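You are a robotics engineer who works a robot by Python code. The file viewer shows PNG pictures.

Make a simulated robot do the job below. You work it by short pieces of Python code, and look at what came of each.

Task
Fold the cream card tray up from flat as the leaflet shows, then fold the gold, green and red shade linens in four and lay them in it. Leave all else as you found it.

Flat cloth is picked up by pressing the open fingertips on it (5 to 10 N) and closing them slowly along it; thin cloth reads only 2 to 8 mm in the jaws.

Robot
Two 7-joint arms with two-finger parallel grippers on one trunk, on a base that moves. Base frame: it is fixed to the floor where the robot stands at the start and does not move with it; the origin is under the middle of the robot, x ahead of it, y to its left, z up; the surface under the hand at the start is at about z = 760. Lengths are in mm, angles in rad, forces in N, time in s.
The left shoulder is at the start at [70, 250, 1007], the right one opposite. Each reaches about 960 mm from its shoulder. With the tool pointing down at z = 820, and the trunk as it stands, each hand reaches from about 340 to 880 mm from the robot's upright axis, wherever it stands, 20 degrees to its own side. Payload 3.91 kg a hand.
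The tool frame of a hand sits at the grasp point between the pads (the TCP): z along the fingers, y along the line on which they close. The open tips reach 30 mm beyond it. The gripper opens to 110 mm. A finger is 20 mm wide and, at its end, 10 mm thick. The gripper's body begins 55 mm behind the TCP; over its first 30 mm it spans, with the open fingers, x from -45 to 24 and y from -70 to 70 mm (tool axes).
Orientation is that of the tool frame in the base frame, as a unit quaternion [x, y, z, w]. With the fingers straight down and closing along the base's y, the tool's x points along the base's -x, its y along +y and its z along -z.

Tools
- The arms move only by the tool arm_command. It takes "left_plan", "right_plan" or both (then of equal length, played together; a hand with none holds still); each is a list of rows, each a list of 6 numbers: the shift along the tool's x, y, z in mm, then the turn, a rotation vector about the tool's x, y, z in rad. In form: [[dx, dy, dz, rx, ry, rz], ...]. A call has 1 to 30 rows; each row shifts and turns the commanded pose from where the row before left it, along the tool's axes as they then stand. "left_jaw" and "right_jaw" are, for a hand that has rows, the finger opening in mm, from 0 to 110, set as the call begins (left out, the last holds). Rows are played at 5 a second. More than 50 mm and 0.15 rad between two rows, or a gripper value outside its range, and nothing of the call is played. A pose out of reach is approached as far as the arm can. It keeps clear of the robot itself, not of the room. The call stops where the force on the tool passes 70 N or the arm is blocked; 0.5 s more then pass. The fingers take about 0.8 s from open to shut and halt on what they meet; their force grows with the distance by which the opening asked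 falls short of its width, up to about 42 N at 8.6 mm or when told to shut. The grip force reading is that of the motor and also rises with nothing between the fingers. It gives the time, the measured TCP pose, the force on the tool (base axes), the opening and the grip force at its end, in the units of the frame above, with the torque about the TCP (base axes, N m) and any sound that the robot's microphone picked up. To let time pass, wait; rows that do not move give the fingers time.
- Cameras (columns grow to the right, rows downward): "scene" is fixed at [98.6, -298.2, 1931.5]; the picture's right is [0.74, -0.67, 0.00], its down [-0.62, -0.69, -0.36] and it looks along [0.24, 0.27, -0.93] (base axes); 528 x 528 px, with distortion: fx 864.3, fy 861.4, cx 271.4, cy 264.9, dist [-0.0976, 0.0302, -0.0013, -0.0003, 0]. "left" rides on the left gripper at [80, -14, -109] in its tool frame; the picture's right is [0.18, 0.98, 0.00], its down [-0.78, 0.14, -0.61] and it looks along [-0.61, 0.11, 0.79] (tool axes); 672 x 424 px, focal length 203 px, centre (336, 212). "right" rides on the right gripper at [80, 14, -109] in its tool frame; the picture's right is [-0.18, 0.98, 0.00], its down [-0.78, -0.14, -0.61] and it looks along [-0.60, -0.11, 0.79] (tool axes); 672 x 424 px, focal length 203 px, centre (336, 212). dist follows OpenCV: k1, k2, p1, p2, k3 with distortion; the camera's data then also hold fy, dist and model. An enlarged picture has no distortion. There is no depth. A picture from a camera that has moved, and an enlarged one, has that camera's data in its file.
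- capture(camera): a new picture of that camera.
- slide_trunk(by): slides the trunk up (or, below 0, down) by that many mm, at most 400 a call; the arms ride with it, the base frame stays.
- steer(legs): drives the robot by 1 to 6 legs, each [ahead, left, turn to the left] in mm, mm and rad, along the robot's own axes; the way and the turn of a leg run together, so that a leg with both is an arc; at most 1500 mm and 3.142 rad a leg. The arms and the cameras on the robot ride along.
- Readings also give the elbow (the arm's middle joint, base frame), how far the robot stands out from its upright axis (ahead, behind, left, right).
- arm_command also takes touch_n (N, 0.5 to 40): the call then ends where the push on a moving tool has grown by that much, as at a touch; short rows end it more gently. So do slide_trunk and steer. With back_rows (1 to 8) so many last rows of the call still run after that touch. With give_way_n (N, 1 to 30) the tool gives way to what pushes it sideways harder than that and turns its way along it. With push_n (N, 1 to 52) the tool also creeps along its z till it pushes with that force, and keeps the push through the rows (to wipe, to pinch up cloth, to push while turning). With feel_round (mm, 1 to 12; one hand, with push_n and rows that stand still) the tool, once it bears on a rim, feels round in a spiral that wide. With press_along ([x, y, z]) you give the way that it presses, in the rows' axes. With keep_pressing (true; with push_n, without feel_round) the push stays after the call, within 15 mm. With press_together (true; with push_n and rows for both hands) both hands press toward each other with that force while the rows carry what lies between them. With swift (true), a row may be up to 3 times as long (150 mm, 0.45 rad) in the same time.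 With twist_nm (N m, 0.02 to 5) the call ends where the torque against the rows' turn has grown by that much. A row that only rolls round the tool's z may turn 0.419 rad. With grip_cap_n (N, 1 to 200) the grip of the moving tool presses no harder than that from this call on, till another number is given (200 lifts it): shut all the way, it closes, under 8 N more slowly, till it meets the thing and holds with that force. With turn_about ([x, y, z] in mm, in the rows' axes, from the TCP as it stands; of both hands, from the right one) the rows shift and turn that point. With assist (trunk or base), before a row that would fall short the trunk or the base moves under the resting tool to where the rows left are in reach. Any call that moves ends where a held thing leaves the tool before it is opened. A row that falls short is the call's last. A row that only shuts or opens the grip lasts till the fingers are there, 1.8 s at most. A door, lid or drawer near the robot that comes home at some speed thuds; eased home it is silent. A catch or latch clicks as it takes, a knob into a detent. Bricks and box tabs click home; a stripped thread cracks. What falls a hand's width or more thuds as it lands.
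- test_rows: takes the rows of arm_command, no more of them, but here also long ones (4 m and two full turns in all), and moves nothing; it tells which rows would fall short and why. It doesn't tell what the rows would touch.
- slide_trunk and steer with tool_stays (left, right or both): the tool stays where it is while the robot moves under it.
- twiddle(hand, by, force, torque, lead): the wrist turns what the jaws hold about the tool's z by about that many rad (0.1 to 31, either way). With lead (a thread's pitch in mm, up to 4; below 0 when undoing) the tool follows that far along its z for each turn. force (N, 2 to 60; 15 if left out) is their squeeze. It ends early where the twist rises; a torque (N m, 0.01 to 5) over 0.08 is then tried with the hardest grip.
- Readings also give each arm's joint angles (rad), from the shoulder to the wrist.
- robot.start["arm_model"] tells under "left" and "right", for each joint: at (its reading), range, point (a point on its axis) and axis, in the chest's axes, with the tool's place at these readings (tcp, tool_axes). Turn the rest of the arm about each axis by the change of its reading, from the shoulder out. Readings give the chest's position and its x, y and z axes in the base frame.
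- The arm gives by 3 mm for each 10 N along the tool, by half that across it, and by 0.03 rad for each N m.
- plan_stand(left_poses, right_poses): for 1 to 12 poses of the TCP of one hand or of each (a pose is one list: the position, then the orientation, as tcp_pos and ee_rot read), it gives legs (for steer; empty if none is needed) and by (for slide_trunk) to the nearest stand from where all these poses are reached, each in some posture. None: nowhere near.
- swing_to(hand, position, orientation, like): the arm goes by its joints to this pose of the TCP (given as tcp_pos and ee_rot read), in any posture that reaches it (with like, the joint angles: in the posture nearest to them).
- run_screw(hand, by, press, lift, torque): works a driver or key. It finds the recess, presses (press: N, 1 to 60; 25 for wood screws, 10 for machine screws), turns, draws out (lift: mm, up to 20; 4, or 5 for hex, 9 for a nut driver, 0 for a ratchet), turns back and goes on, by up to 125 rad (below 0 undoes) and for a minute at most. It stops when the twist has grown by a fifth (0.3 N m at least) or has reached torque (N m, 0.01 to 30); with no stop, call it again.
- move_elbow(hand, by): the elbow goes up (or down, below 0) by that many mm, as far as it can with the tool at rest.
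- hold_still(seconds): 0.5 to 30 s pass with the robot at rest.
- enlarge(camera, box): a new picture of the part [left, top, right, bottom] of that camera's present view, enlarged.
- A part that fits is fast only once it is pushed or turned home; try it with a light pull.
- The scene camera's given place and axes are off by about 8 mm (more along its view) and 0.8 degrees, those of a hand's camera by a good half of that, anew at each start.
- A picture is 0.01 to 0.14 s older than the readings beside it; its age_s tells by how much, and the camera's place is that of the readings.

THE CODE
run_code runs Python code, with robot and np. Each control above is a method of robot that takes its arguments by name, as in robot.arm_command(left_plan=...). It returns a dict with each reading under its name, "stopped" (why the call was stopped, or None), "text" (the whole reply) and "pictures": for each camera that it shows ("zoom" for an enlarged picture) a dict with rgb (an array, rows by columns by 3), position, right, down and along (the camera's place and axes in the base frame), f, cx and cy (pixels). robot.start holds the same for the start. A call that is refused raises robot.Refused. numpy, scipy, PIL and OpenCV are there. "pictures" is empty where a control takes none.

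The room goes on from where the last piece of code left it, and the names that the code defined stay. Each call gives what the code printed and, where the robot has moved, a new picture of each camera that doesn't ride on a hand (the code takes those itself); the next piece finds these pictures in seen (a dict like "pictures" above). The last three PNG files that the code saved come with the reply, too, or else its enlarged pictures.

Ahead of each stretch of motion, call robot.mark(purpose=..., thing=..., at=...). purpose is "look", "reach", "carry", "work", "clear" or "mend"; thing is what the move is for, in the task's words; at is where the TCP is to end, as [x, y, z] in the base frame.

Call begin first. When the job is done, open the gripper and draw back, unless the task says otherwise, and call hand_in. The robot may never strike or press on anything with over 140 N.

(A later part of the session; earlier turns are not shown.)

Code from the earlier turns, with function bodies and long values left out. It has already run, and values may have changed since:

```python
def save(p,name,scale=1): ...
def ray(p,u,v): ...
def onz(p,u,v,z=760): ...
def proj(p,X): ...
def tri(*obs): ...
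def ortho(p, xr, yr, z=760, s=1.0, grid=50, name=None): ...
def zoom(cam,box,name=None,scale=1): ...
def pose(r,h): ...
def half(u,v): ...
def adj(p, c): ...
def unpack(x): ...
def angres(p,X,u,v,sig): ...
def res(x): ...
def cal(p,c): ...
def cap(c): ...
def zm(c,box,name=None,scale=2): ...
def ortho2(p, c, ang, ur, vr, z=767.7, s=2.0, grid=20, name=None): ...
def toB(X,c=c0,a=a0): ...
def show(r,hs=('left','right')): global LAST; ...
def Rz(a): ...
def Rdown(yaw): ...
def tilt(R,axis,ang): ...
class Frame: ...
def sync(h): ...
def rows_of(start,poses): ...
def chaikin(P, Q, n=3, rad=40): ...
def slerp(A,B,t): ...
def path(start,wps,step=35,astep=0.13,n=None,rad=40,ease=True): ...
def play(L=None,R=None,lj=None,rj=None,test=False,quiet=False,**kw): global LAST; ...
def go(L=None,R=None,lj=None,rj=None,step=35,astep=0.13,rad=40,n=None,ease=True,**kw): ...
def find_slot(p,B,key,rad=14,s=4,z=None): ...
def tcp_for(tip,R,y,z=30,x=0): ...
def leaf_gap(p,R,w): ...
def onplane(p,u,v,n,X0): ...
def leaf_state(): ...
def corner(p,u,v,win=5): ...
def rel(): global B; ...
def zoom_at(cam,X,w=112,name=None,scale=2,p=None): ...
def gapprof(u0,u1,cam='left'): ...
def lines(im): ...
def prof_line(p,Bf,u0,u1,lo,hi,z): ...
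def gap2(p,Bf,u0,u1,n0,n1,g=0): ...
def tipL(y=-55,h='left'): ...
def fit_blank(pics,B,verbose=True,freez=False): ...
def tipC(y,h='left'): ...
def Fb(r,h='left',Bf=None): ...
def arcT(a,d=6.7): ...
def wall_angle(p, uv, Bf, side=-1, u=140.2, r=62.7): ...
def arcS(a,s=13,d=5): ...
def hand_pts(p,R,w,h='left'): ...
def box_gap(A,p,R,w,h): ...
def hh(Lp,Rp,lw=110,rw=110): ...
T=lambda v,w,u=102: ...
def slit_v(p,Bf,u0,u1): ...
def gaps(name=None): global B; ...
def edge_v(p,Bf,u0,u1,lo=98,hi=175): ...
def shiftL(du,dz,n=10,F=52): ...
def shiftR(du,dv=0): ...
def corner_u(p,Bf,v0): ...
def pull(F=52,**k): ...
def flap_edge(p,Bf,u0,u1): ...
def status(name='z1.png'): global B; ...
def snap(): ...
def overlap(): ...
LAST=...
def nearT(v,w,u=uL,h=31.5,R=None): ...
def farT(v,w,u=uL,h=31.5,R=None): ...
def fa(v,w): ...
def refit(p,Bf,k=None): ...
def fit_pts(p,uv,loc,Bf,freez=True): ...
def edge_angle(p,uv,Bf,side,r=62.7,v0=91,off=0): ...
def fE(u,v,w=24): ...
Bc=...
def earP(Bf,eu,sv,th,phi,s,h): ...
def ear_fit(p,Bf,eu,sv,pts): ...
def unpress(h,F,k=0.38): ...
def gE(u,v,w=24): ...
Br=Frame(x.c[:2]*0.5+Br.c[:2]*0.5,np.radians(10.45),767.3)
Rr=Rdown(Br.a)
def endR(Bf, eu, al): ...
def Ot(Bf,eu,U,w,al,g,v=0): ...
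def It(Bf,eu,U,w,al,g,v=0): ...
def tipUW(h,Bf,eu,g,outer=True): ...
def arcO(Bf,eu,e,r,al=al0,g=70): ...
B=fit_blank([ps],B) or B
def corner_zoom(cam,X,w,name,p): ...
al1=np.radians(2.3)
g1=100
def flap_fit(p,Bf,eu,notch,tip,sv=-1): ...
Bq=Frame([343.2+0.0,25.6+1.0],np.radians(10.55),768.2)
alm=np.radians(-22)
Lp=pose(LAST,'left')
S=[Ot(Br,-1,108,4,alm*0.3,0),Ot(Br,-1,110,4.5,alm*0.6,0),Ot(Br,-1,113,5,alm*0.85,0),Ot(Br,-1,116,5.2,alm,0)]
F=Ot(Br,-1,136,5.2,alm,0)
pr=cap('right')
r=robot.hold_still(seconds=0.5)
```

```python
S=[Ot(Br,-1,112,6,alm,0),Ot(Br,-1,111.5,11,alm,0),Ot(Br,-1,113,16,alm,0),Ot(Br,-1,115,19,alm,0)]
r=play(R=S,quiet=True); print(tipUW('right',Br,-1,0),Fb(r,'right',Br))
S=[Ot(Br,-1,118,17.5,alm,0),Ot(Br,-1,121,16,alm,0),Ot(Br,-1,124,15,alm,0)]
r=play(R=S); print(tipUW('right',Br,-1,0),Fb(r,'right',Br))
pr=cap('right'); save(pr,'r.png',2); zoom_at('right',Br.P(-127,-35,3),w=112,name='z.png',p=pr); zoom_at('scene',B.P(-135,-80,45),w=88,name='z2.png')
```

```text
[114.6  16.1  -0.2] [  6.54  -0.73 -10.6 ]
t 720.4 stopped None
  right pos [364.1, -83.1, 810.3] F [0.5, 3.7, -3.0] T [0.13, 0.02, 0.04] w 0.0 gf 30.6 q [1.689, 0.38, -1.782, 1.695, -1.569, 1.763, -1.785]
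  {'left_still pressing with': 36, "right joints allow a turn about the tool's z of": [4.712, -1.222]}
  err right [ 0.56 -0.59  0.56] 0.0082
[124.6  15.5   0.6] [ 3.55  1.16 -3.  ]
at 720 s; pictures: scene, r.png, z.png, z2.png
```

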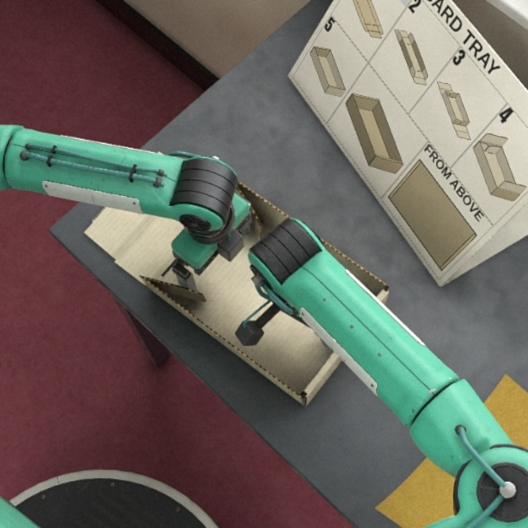

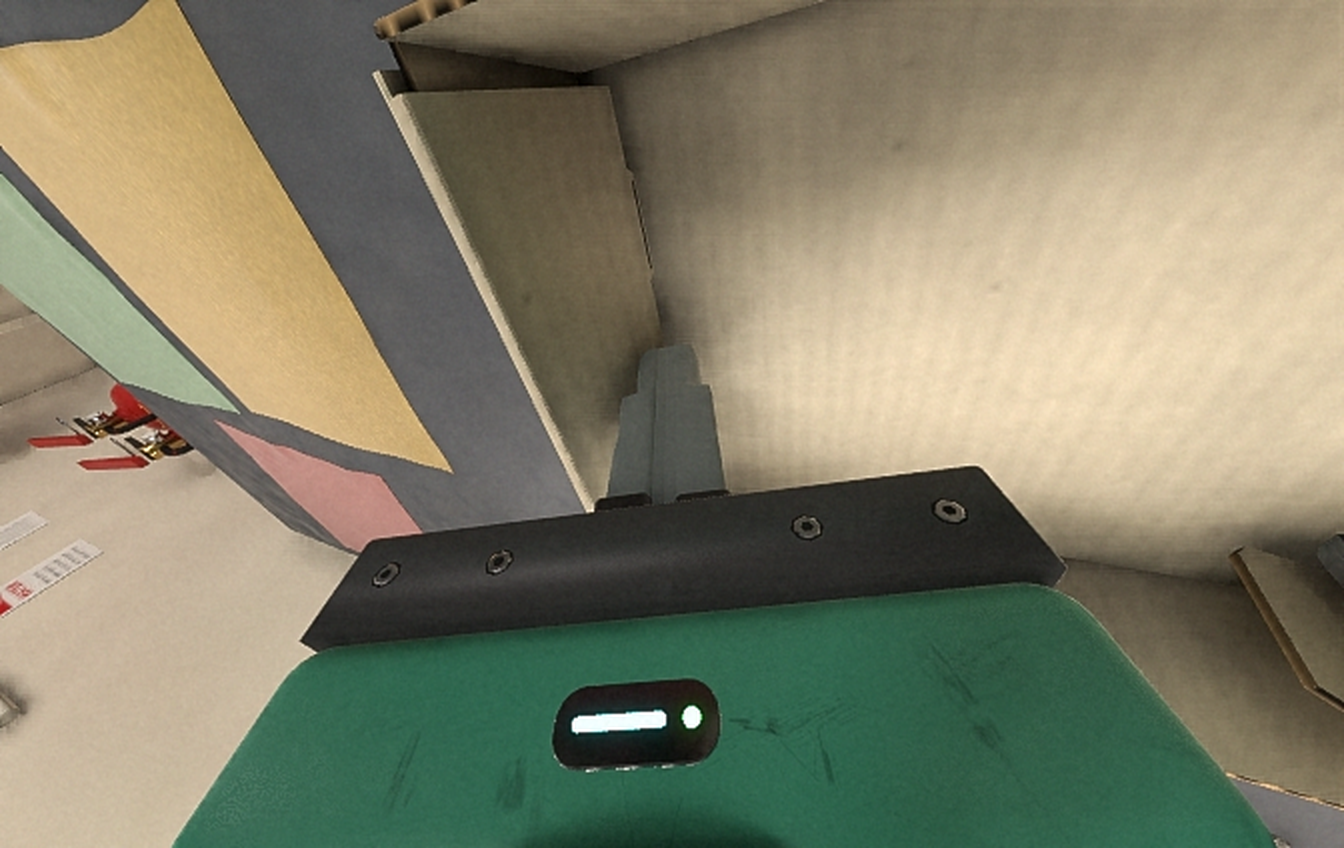

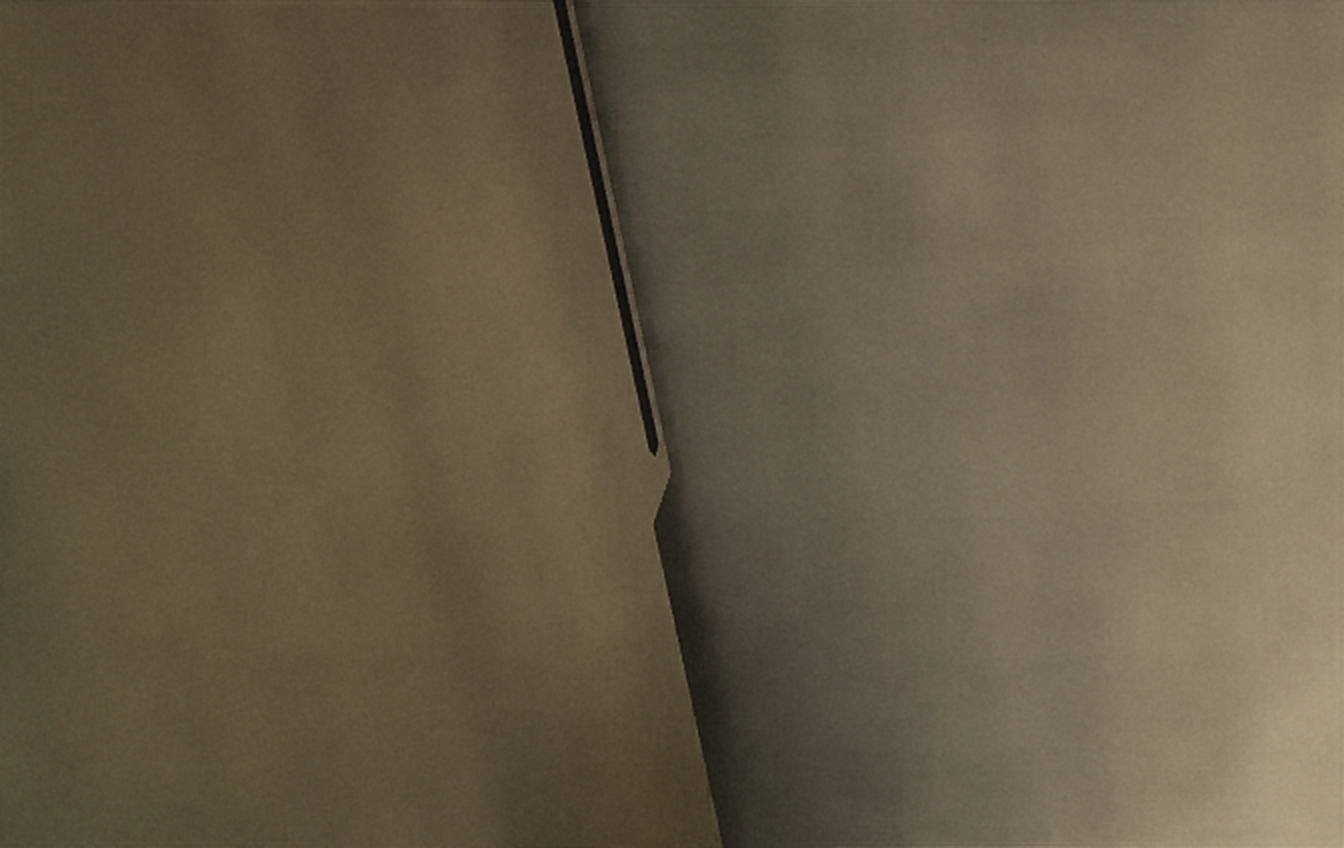

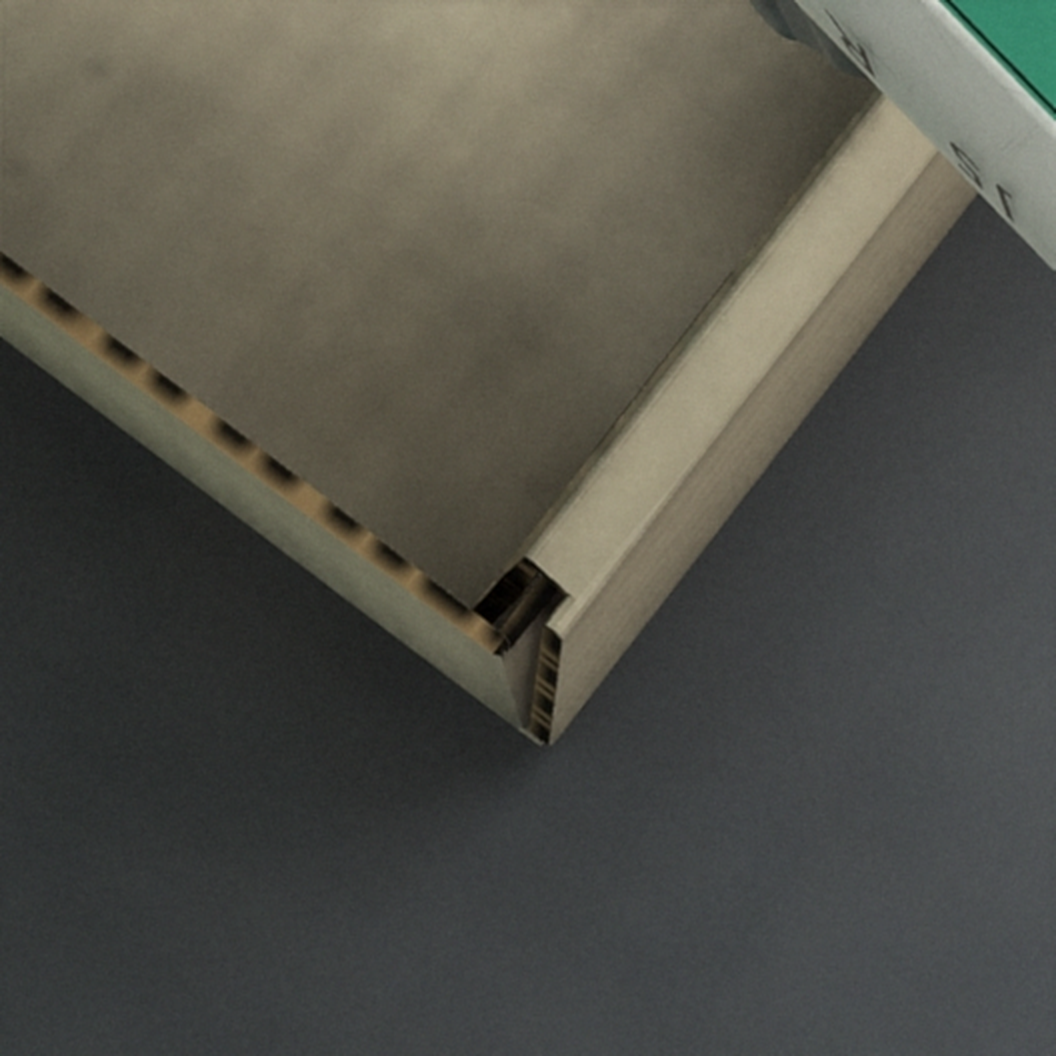

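```python
S=[Ot(Br,-1,127,14.3,alm,0),Ot(Br,-1,130,13,alm,0),Ot(Br,-1,132,11,alm,0),Ot(Br,-1,133,9,alm,0)]
r=play(R=S); print(tipUW('right',Br,-1,0),Fb(r,'right',Br)); print([l for l in r['text'].split('\n') if 'sound' in l.lower() or 'click' in l.lower() or 'heard' in l.lower()])
pr=cap('right'); save(pr,'r.png',2); zoom_at('right',Br.P(-133,-45,3),w=112,name='z.png',p=pr); zoom_at('scene',B.P(-135,-80,45),w=88,name='z2.png')
```

```text
t 721.4 stopped None
  right pos [365.1, -88.9, 809.4] F [-0.9, 8.3, 7.2] T [0.08, 0.03, 0.02] w 0.0 gf 30.5 q [1.689, 0.396, -1.785, 1.705, -1.576, 1.759, -1.791]
  {'left_still pressing with': 36, "right joints allow a turn about the tool's z of": [4.712, -1.047]}
  err right [-0.08  2.46  5.66] 0.0088
[130.5  14.6   0.6] [8.33 0.62 7.2 ]
[]
at 722 s; pictures: scene, r.png, z.png, z2.png
```

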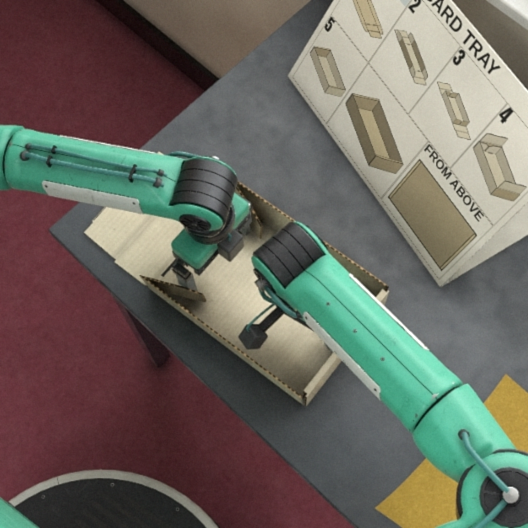

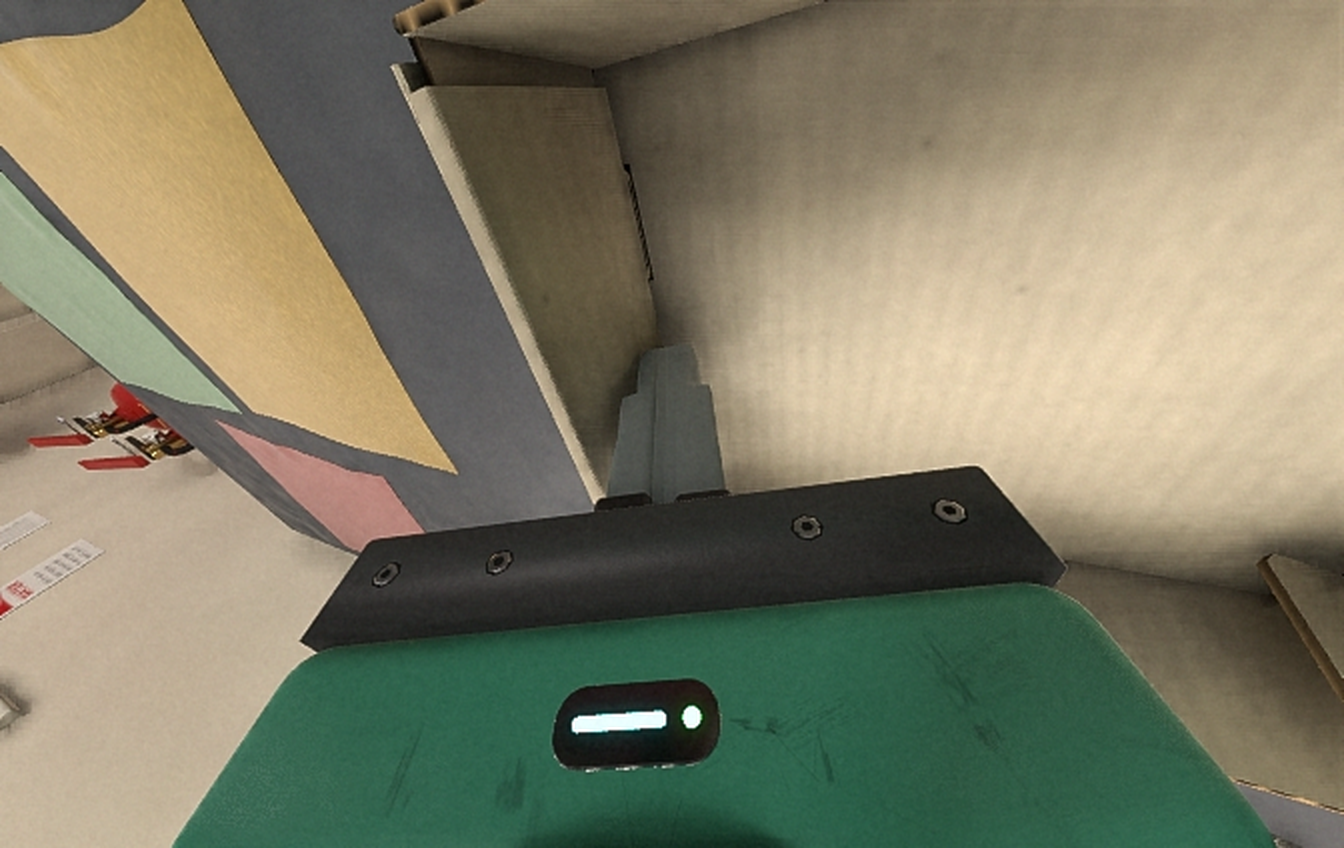

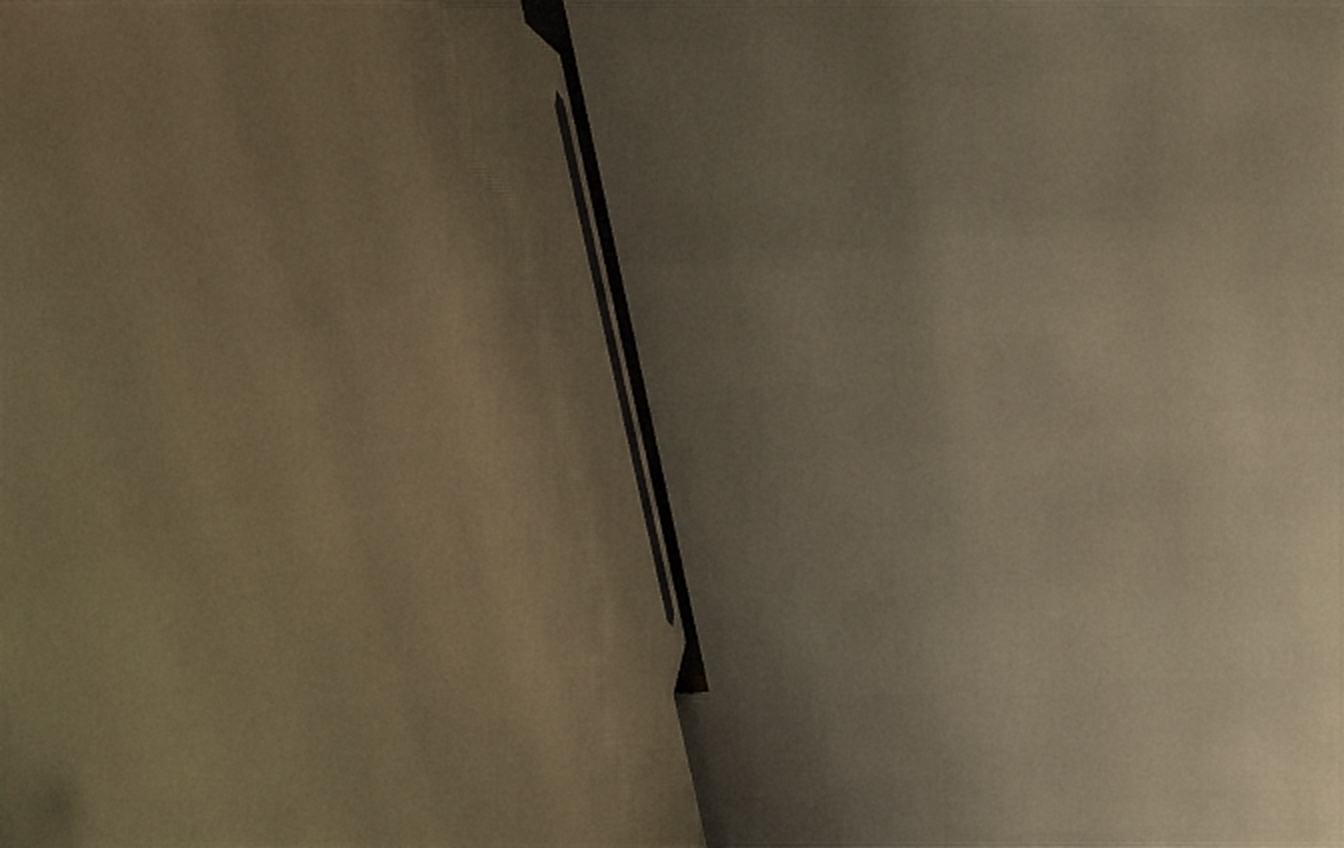

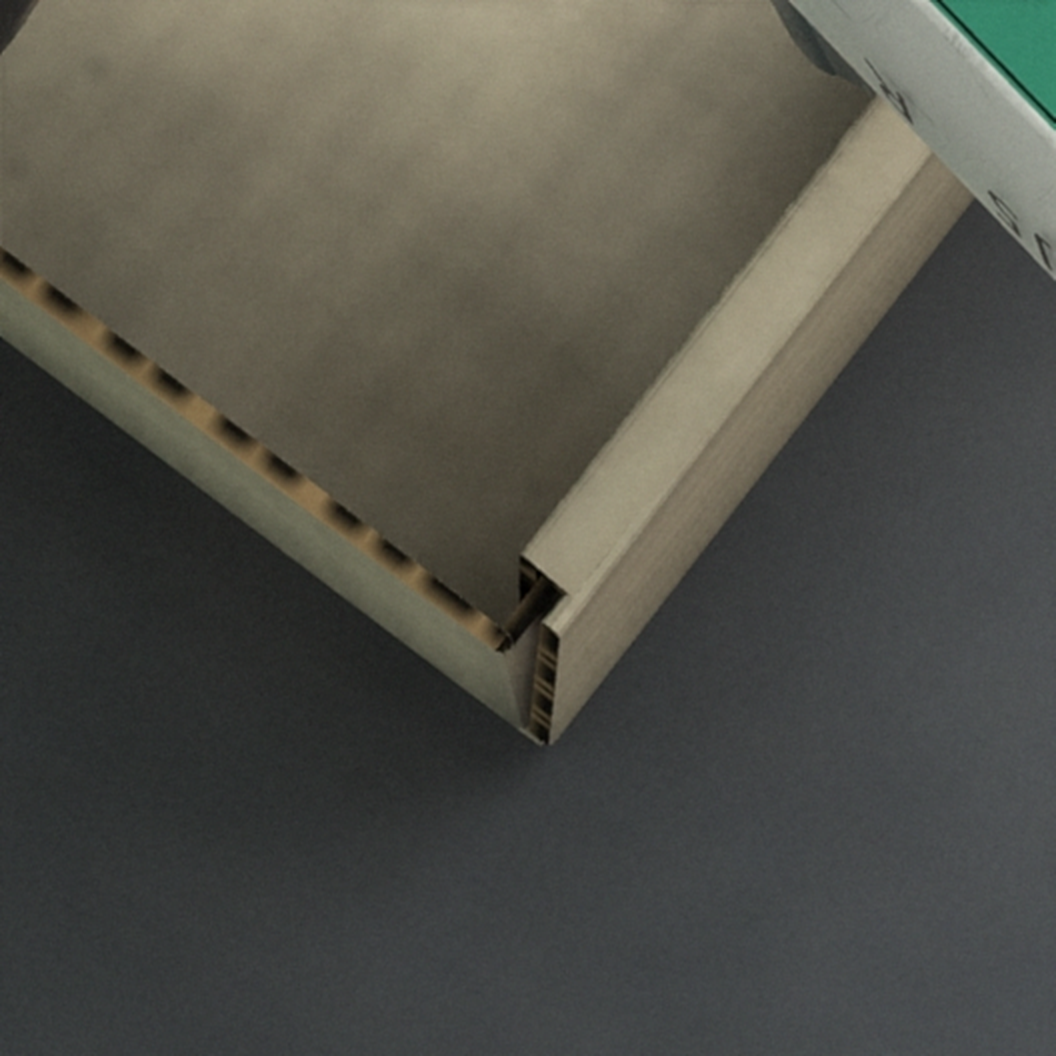

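```python
print(LAST['text'][-600:])
S=[Ot(Br,-1,135,7,alm,0),Ot(Br,-1,136.5,4.5,alm,0),Ot(Br,-1,137.5,2.5,alm,0)]
r=play(R=S); print(tipUW('right',Br,-1,0),Fb(r,'right',Br),Fb(r,'left',Br))
pr=cap('right'); save(pr,'r.png',2); zoom_at('right',Br.P(-133,-48,3),w=112,name='z.png',p=pr); zoom_at('scene',B.P(-135,-80,45),w=88,name='z2.png')
```

```text
right_ee_rot: [-0.088, 0.978, -0.188, 0.021]
right_ft_force: [-0.9, 8.3, 7.2]
right_wrist_torque: [0.08, 0.03, 0.02]
right_grip_width: 0.0
right_grip_force: 30.5
right_joint angles: [1.689, 0.396, -1.785, 1.705, -1.576, 1.759, -1.791]
right_elbow: [316.1, -384.1, 1051.0]
right joints allow a turn about the tool's z of: [4.712, -1.047]
trunk travel left (down, up): [-445.0, 495.0]
robot x, y, heading: [-206.4, -115.0, 0.243]
stands out: [650.0, 290.0, 500.0, 460.0]
chest position: [-207.8, -114.6, 1010.9]
chest axes: [[0.9707, 0.2405, -0.0008], [-0.2405, 0.9707, -0.0006], [0.0006, 0.0008, 1.0]]
t 722.4 stopped None
  right pos [365.1, -90.1, 807.7] F [-3.4, 15.8, 16.0] T [0.11, 0.04, 0.0] w 0.0 gf 30.9 q [1.686, 0.401, -1.787, 1.709, -1.581, 1.754, -1.792]
  {'left_still pressing with': 36, "right joints allow a turn about the tool's z of": [4.712, -1.047], 'heard': 'click, click'}
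  err right [-0.89  5.69 10.46] 0.0111
[131.6  12.9   0.4] [16.15 -0.48 16.  ] [-3.23  0.42 34.2 ]
at 722 s; pictures: scene, r.png, z.png, z2.png
```

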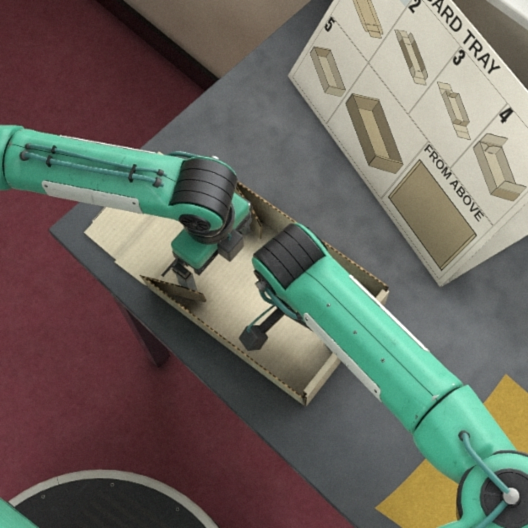

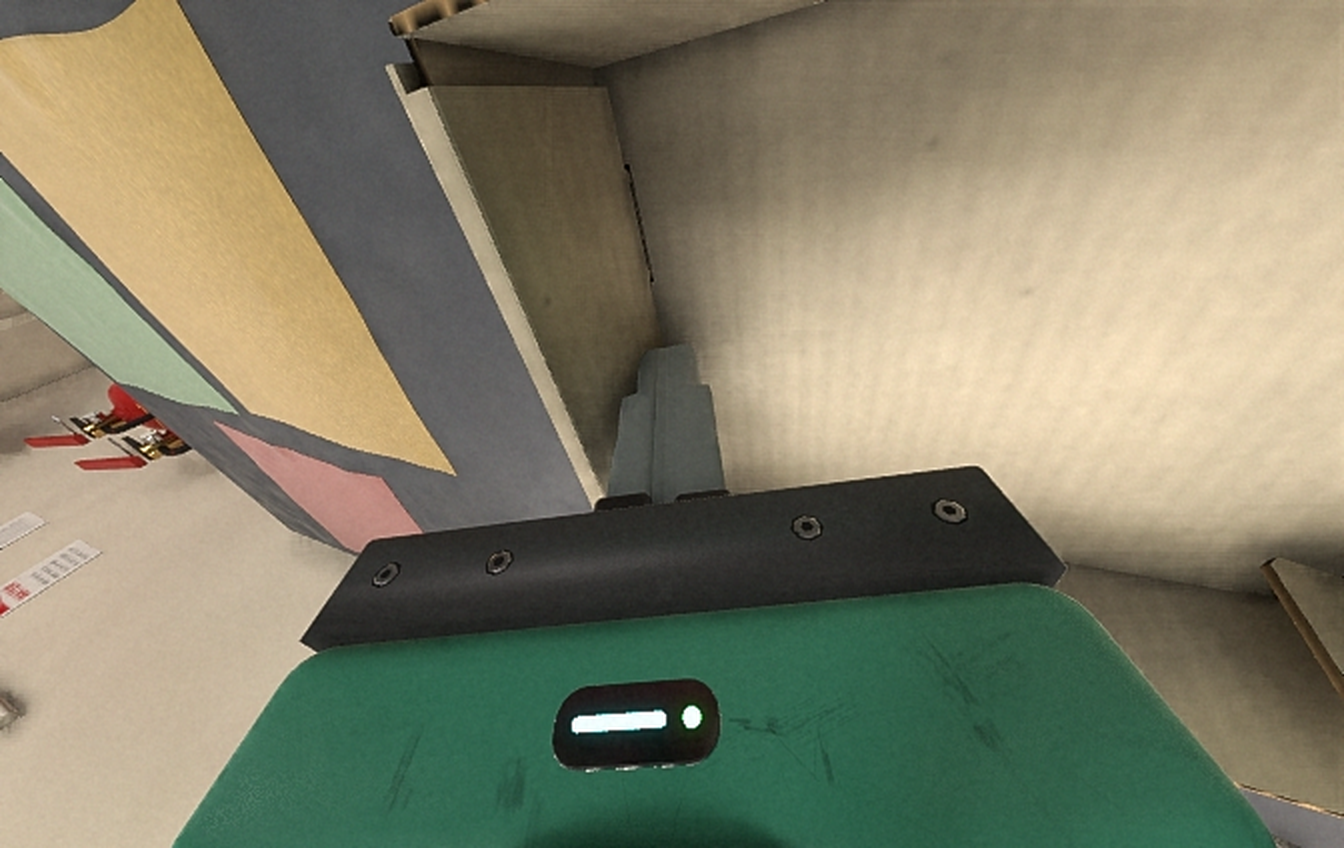

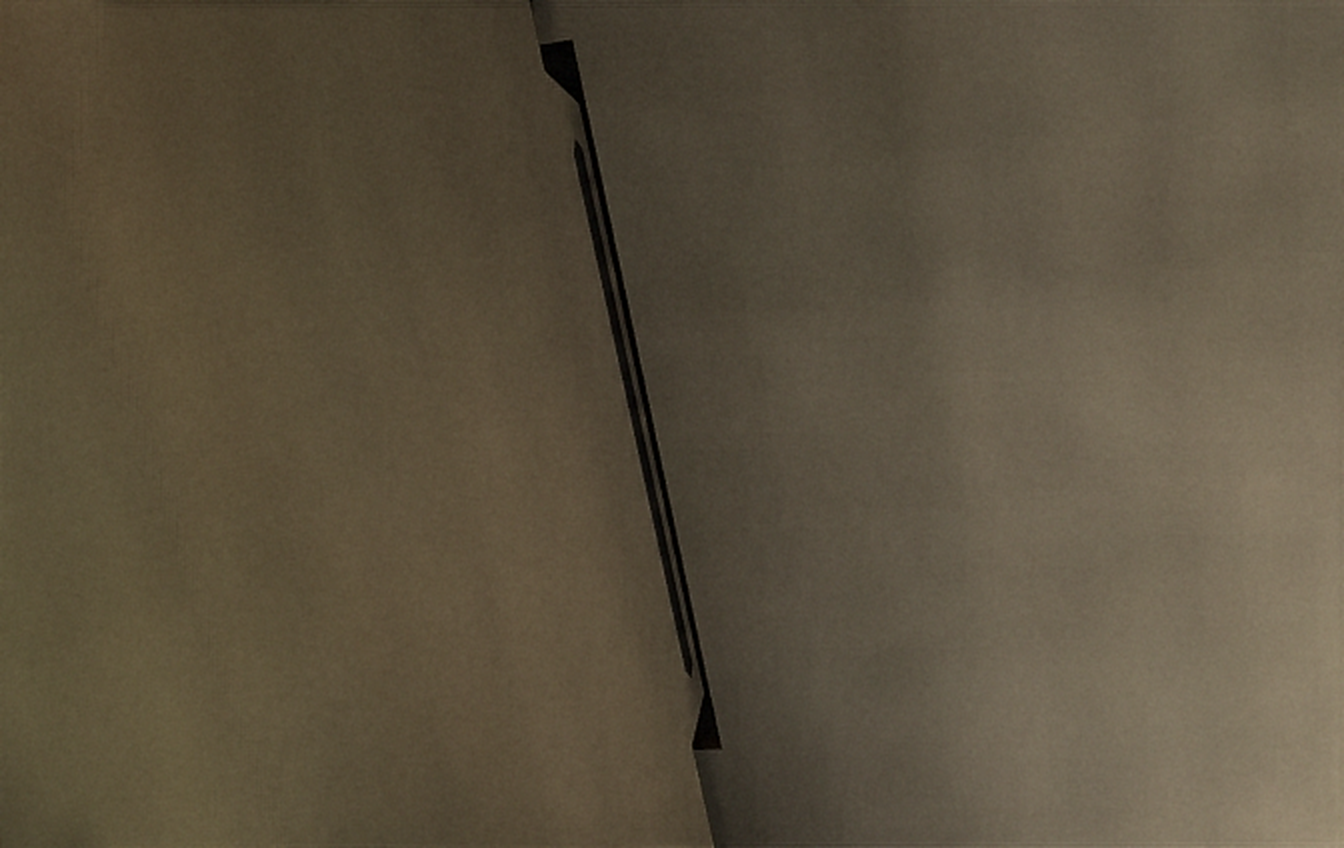

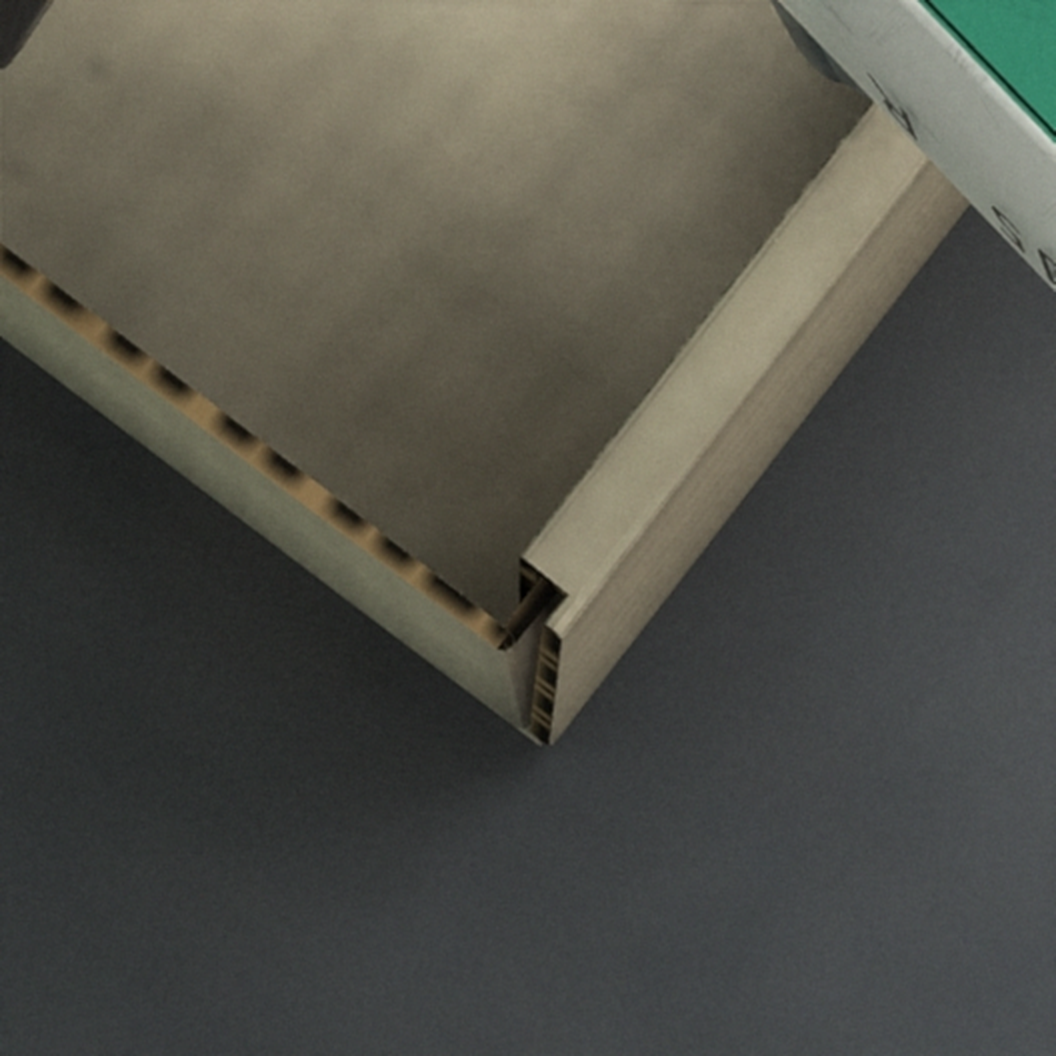

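```python
robot.mark(purpose='clear',thing='cream card tray',at=list(Br.P(-100,0,40)))
r=go(R=[Ot(Br,-1,131,7,alm,0),Ot(Br,-1,122,10,alm*0.95,0),Ot(Br,-1,108,9,alm*0.55,0)],step=7,rad=0,ease=False); print(Fb(r,'right',Br))
pr=cap('right'); save(pr,'r.png',2); zoom_at('right',Br.P(-133,-48,3),w=112,name='z.png',p=pr)
robot.mark(purpose='reach',thing='cream card tray',at=list(Br.P(-93,0,29)))
r=go(R=[(Br.P(-93,0,38),Rr),(Br.P(-93,0,32.5),Rr)],rj=30,step=12,rad=3)
r=robot.arm_command(right_plan=[[0]*6]*4,push_n=36,keep_pressing=True); show(r)
pr=cap('right'); save(pr,'r2.png',2)
```

```text
t 723.7 stopped None
  right pos [362.6, -73.0, 807.7] F [0.1, -0.4, -0.6] T [0.03, 0.01, 0.02] w 0.0 gf 30.7 q [1.655, 0.436, -1.719, 1.721, -1.562, 1.655, -1.803]
  {'left_still pressing with': 36, "right joints allow a turn about the tool's z of": [4.712, -1.047]}
  err right [ 1.07 -1.4   2.28] 0.0038
[-0.41  0.03 -0.6 ]
t 724.5 stopped None
  right pos [361.1, -65.1, 802.2] F [0.2, 0.0, -0.7] T [-0.01, 0.03, 0.01] w 30.0 gf 0.1 q [1.597, 0.518, -1.649, 1.768, -1.564, 1.503, -1.833]
  {'left_still pressing with': 36, "right joints allow a turn about the tool's z of": [4.712, -1.047]}
  err right [ 0.97 -1.11  2.4 ] 0.0029
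t 725.6 stopped None
  left pos [329.5, 109.4, 792.0] F [1.3, 2.0, 35.2] T [-0.08, 0.48, -0.03] w 109.5 gf 0.1 q [1.431, 0.506, -1.466, 1.717, 1.461, -1.628, -0.431]
  right pos [360.9, -65.7, 795.8] F [-1.9, -4.6, 34.4] T [-0.26, 0.13, 0.01] w 30.2 gf 0.4 q [1.585, 0.517, -1.656, 1.761, -1.58, 1.494, -1.834]
  {'left_mean force': [-0.49, 1.43, 34.17], 'left_still pressing with': 36, 'right_mean force': [-1.0, -2.25, 15.23], 'right_still pressing with': 36, "right joints allow a turn about the tool's z of": [4.887, -1.047]}
at 726 s; pictures: scene, r.png, z.png, r2.png
```

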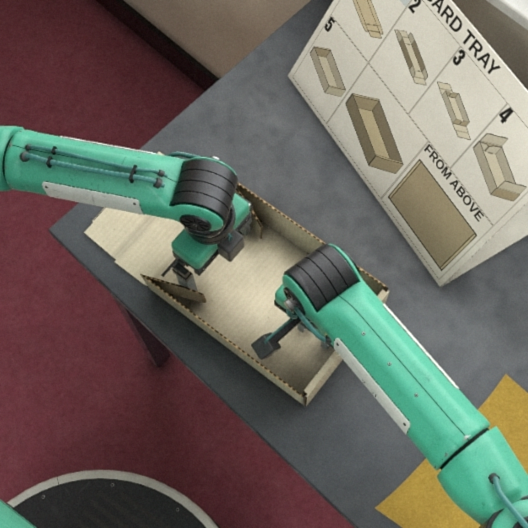

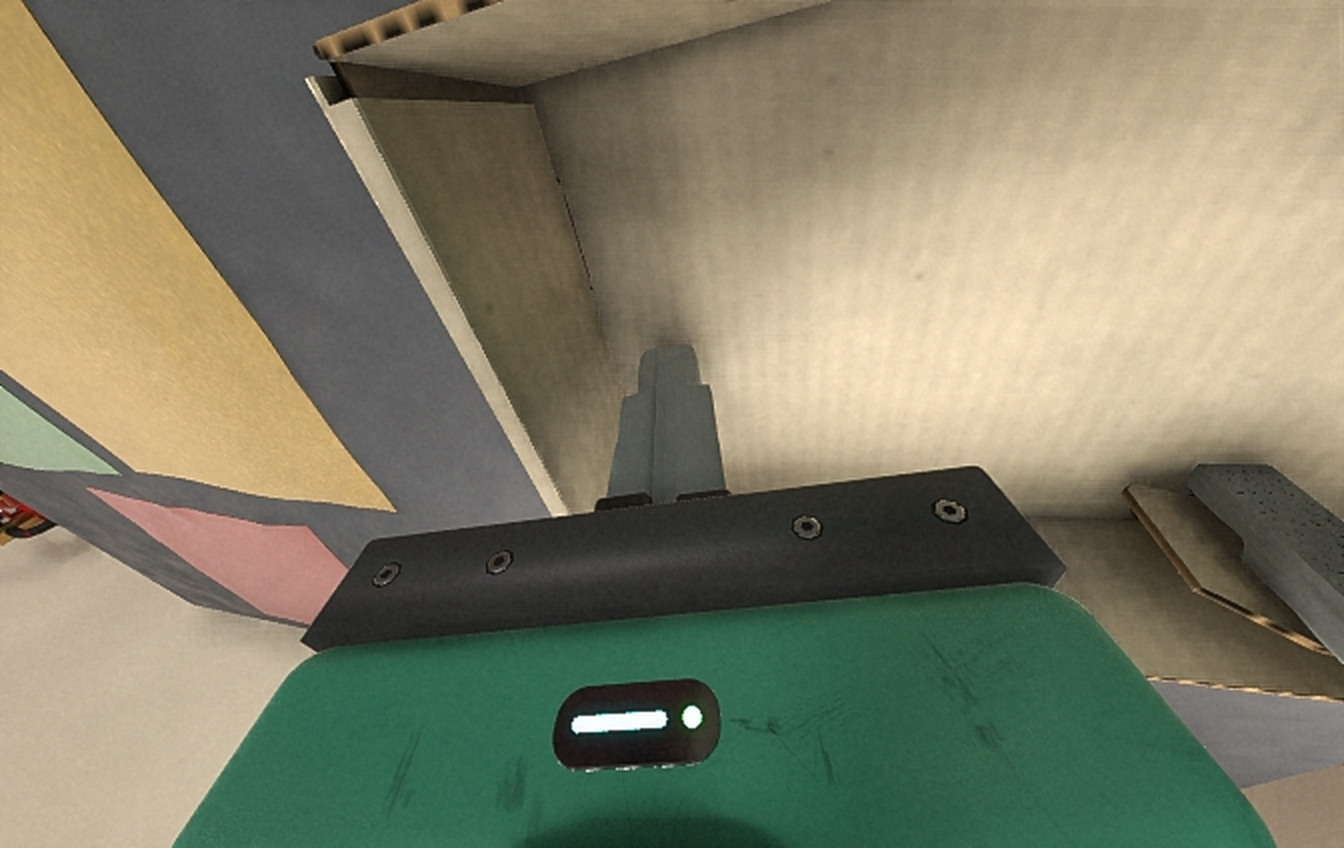

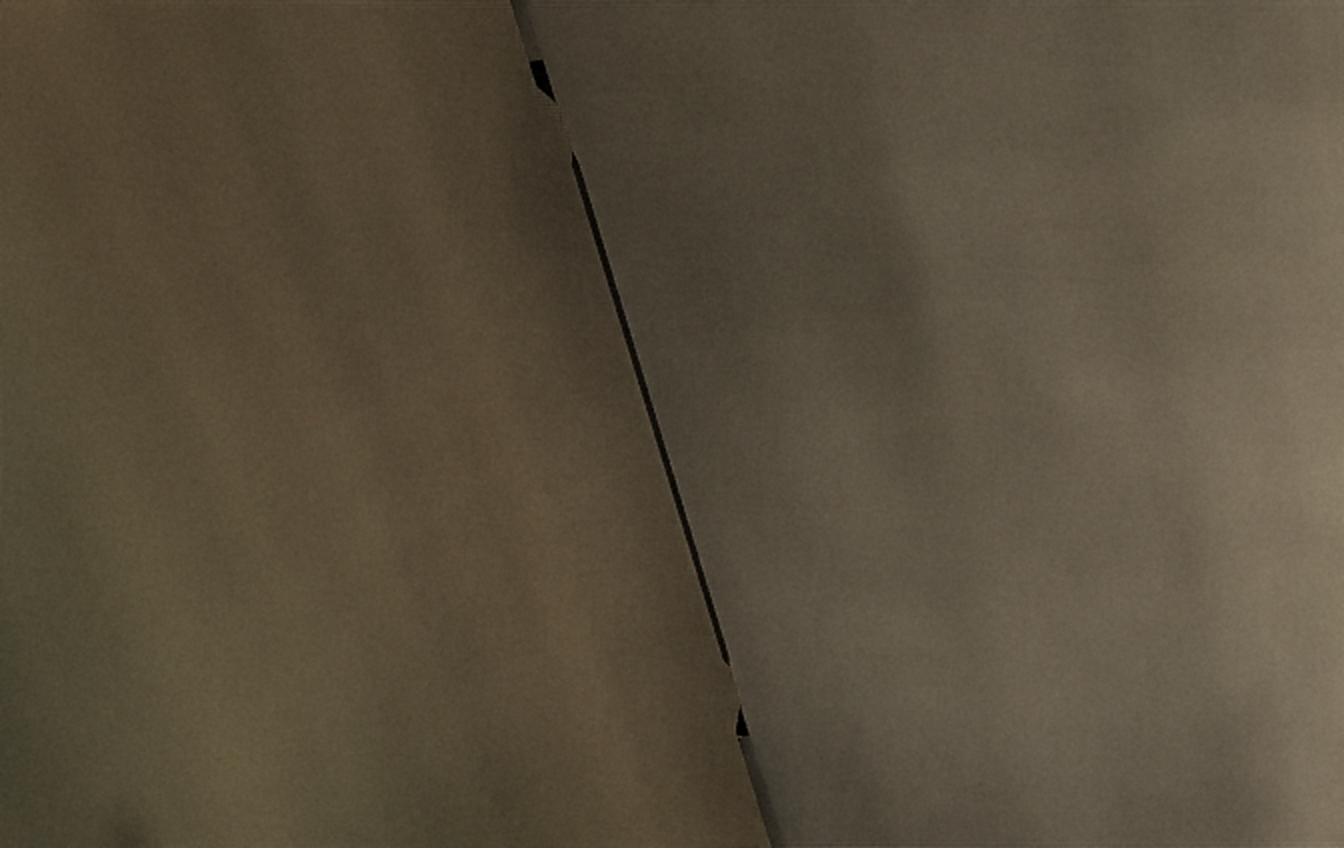

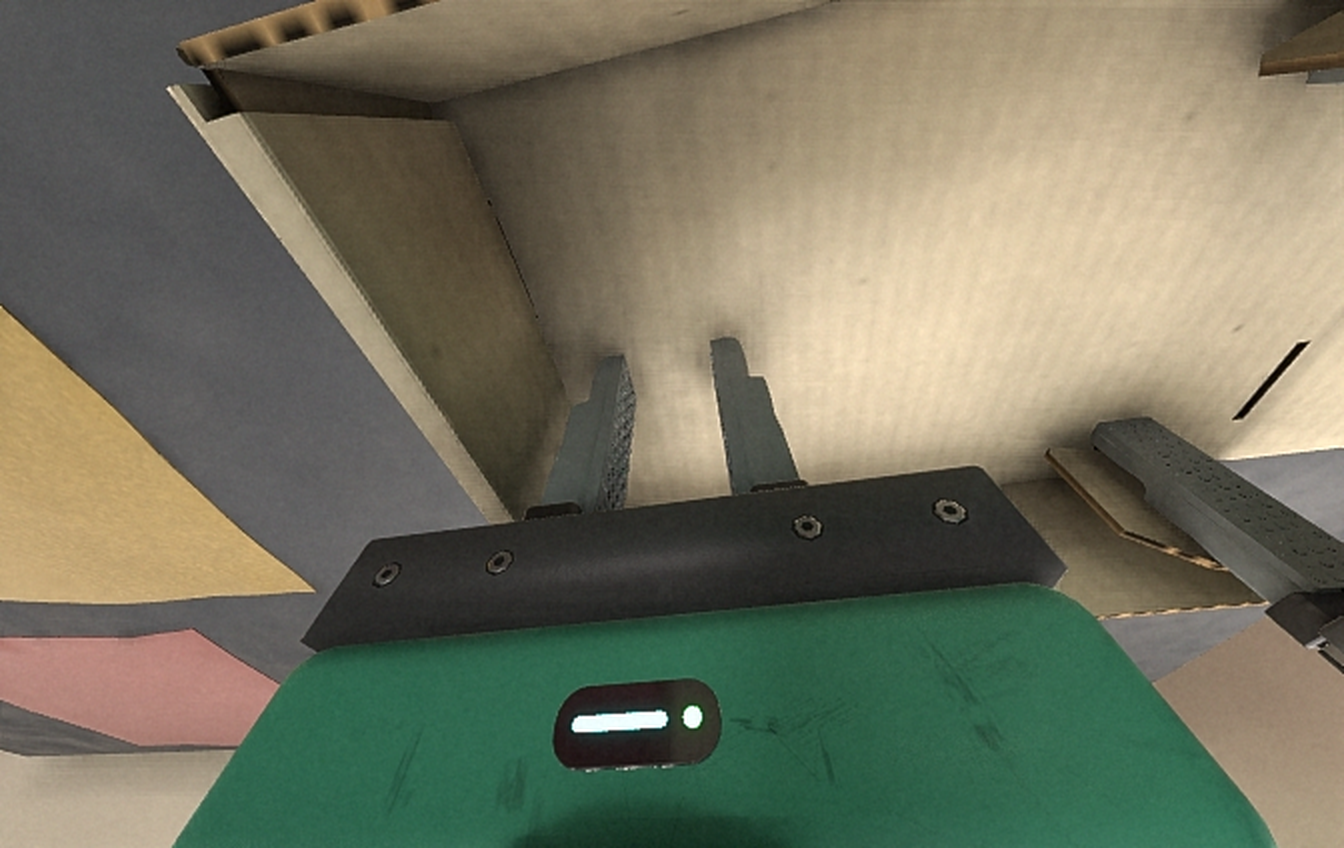

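```python
pl=cap('left'); x=fit_blank([pl],Bc,freez=True)
Bl=Frame(x.c[:2]+1.5*x.v[:2],np.radians(10.55),762.3); RL=Rdown(Bl.a-np.pi/2)
unpress('left',35,0.42)
p0=pose(LAST,'left')[0]; print(Bl.inv(p0))
w1=[(p0+[0,0,6],RL),fE(110,56.2,14),fE(192,56.2,18)]
w2=[(Bl.P(224,0,48),Rdown(Bl.a-1.0)),Ot(Bl,1,282,14,al1,g1),Ot(Bl,1,281,4,al1,g1)]
t=go(L=w1+w2,rad=6,test=True)
robot.mark(purpose='reach',thing='cream card tray',at=list(w2[-1][0]))
r=go(L=w1,step=22,rad=6); sync('left')
r=go(L=w2,lj=g1,step=25,astep=0.145,rad=8); print(tipUW('left',Bl,1,g1),tipUW('left',Bl,1,g1,False))
pl=cap('left'); save(pl,'l.png',2); zoom_at('left',Bl.P(276,0,0),w=112,name='z.png',p=pl)
```

```text
blank [342.92  23.44] 10.89 z 761.8 n 2 res 0.09
[86.96  1.04 29.7 ]
every row is in reach
t 727.5 stopped None
  left pos [307.9, 213.5, 809.1] F [0.2, 0.0, -0.5] T [-0.01, 0.01, 0.0] w 109.6 gf 0.1 q [1.447, 0.737, -1.438, 1.791, 1.491, -1.644, -0.586]
  {'right_still pressing with': 36, "left joints allow a turn about the tool's z of": [2.269, -3.491]}
  err left [-1.34  1.03 -1.2 ] 0.0069
t 730.4 stopped None
  left pos [301.8, 250.9, 797.9] F [0.3, 0.2, -0.3] T [-0.02, 0.04, 0.0] w 99.5 gf 0.0 q [1.395, 0.822, -1.395, 1.791, 1.484, -1.611, 0.901]
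  {'right_still pressing with': 36, "left joints allow a turn about the tool's z of": [3.84, -2.094]}
  err left [-0.26 -0.16 -0.42] 0.0063
[281.    3.8  -0.4] [179.1   7.5   0. ]
at 730 s; pictures: scene, l.png, z.png
```

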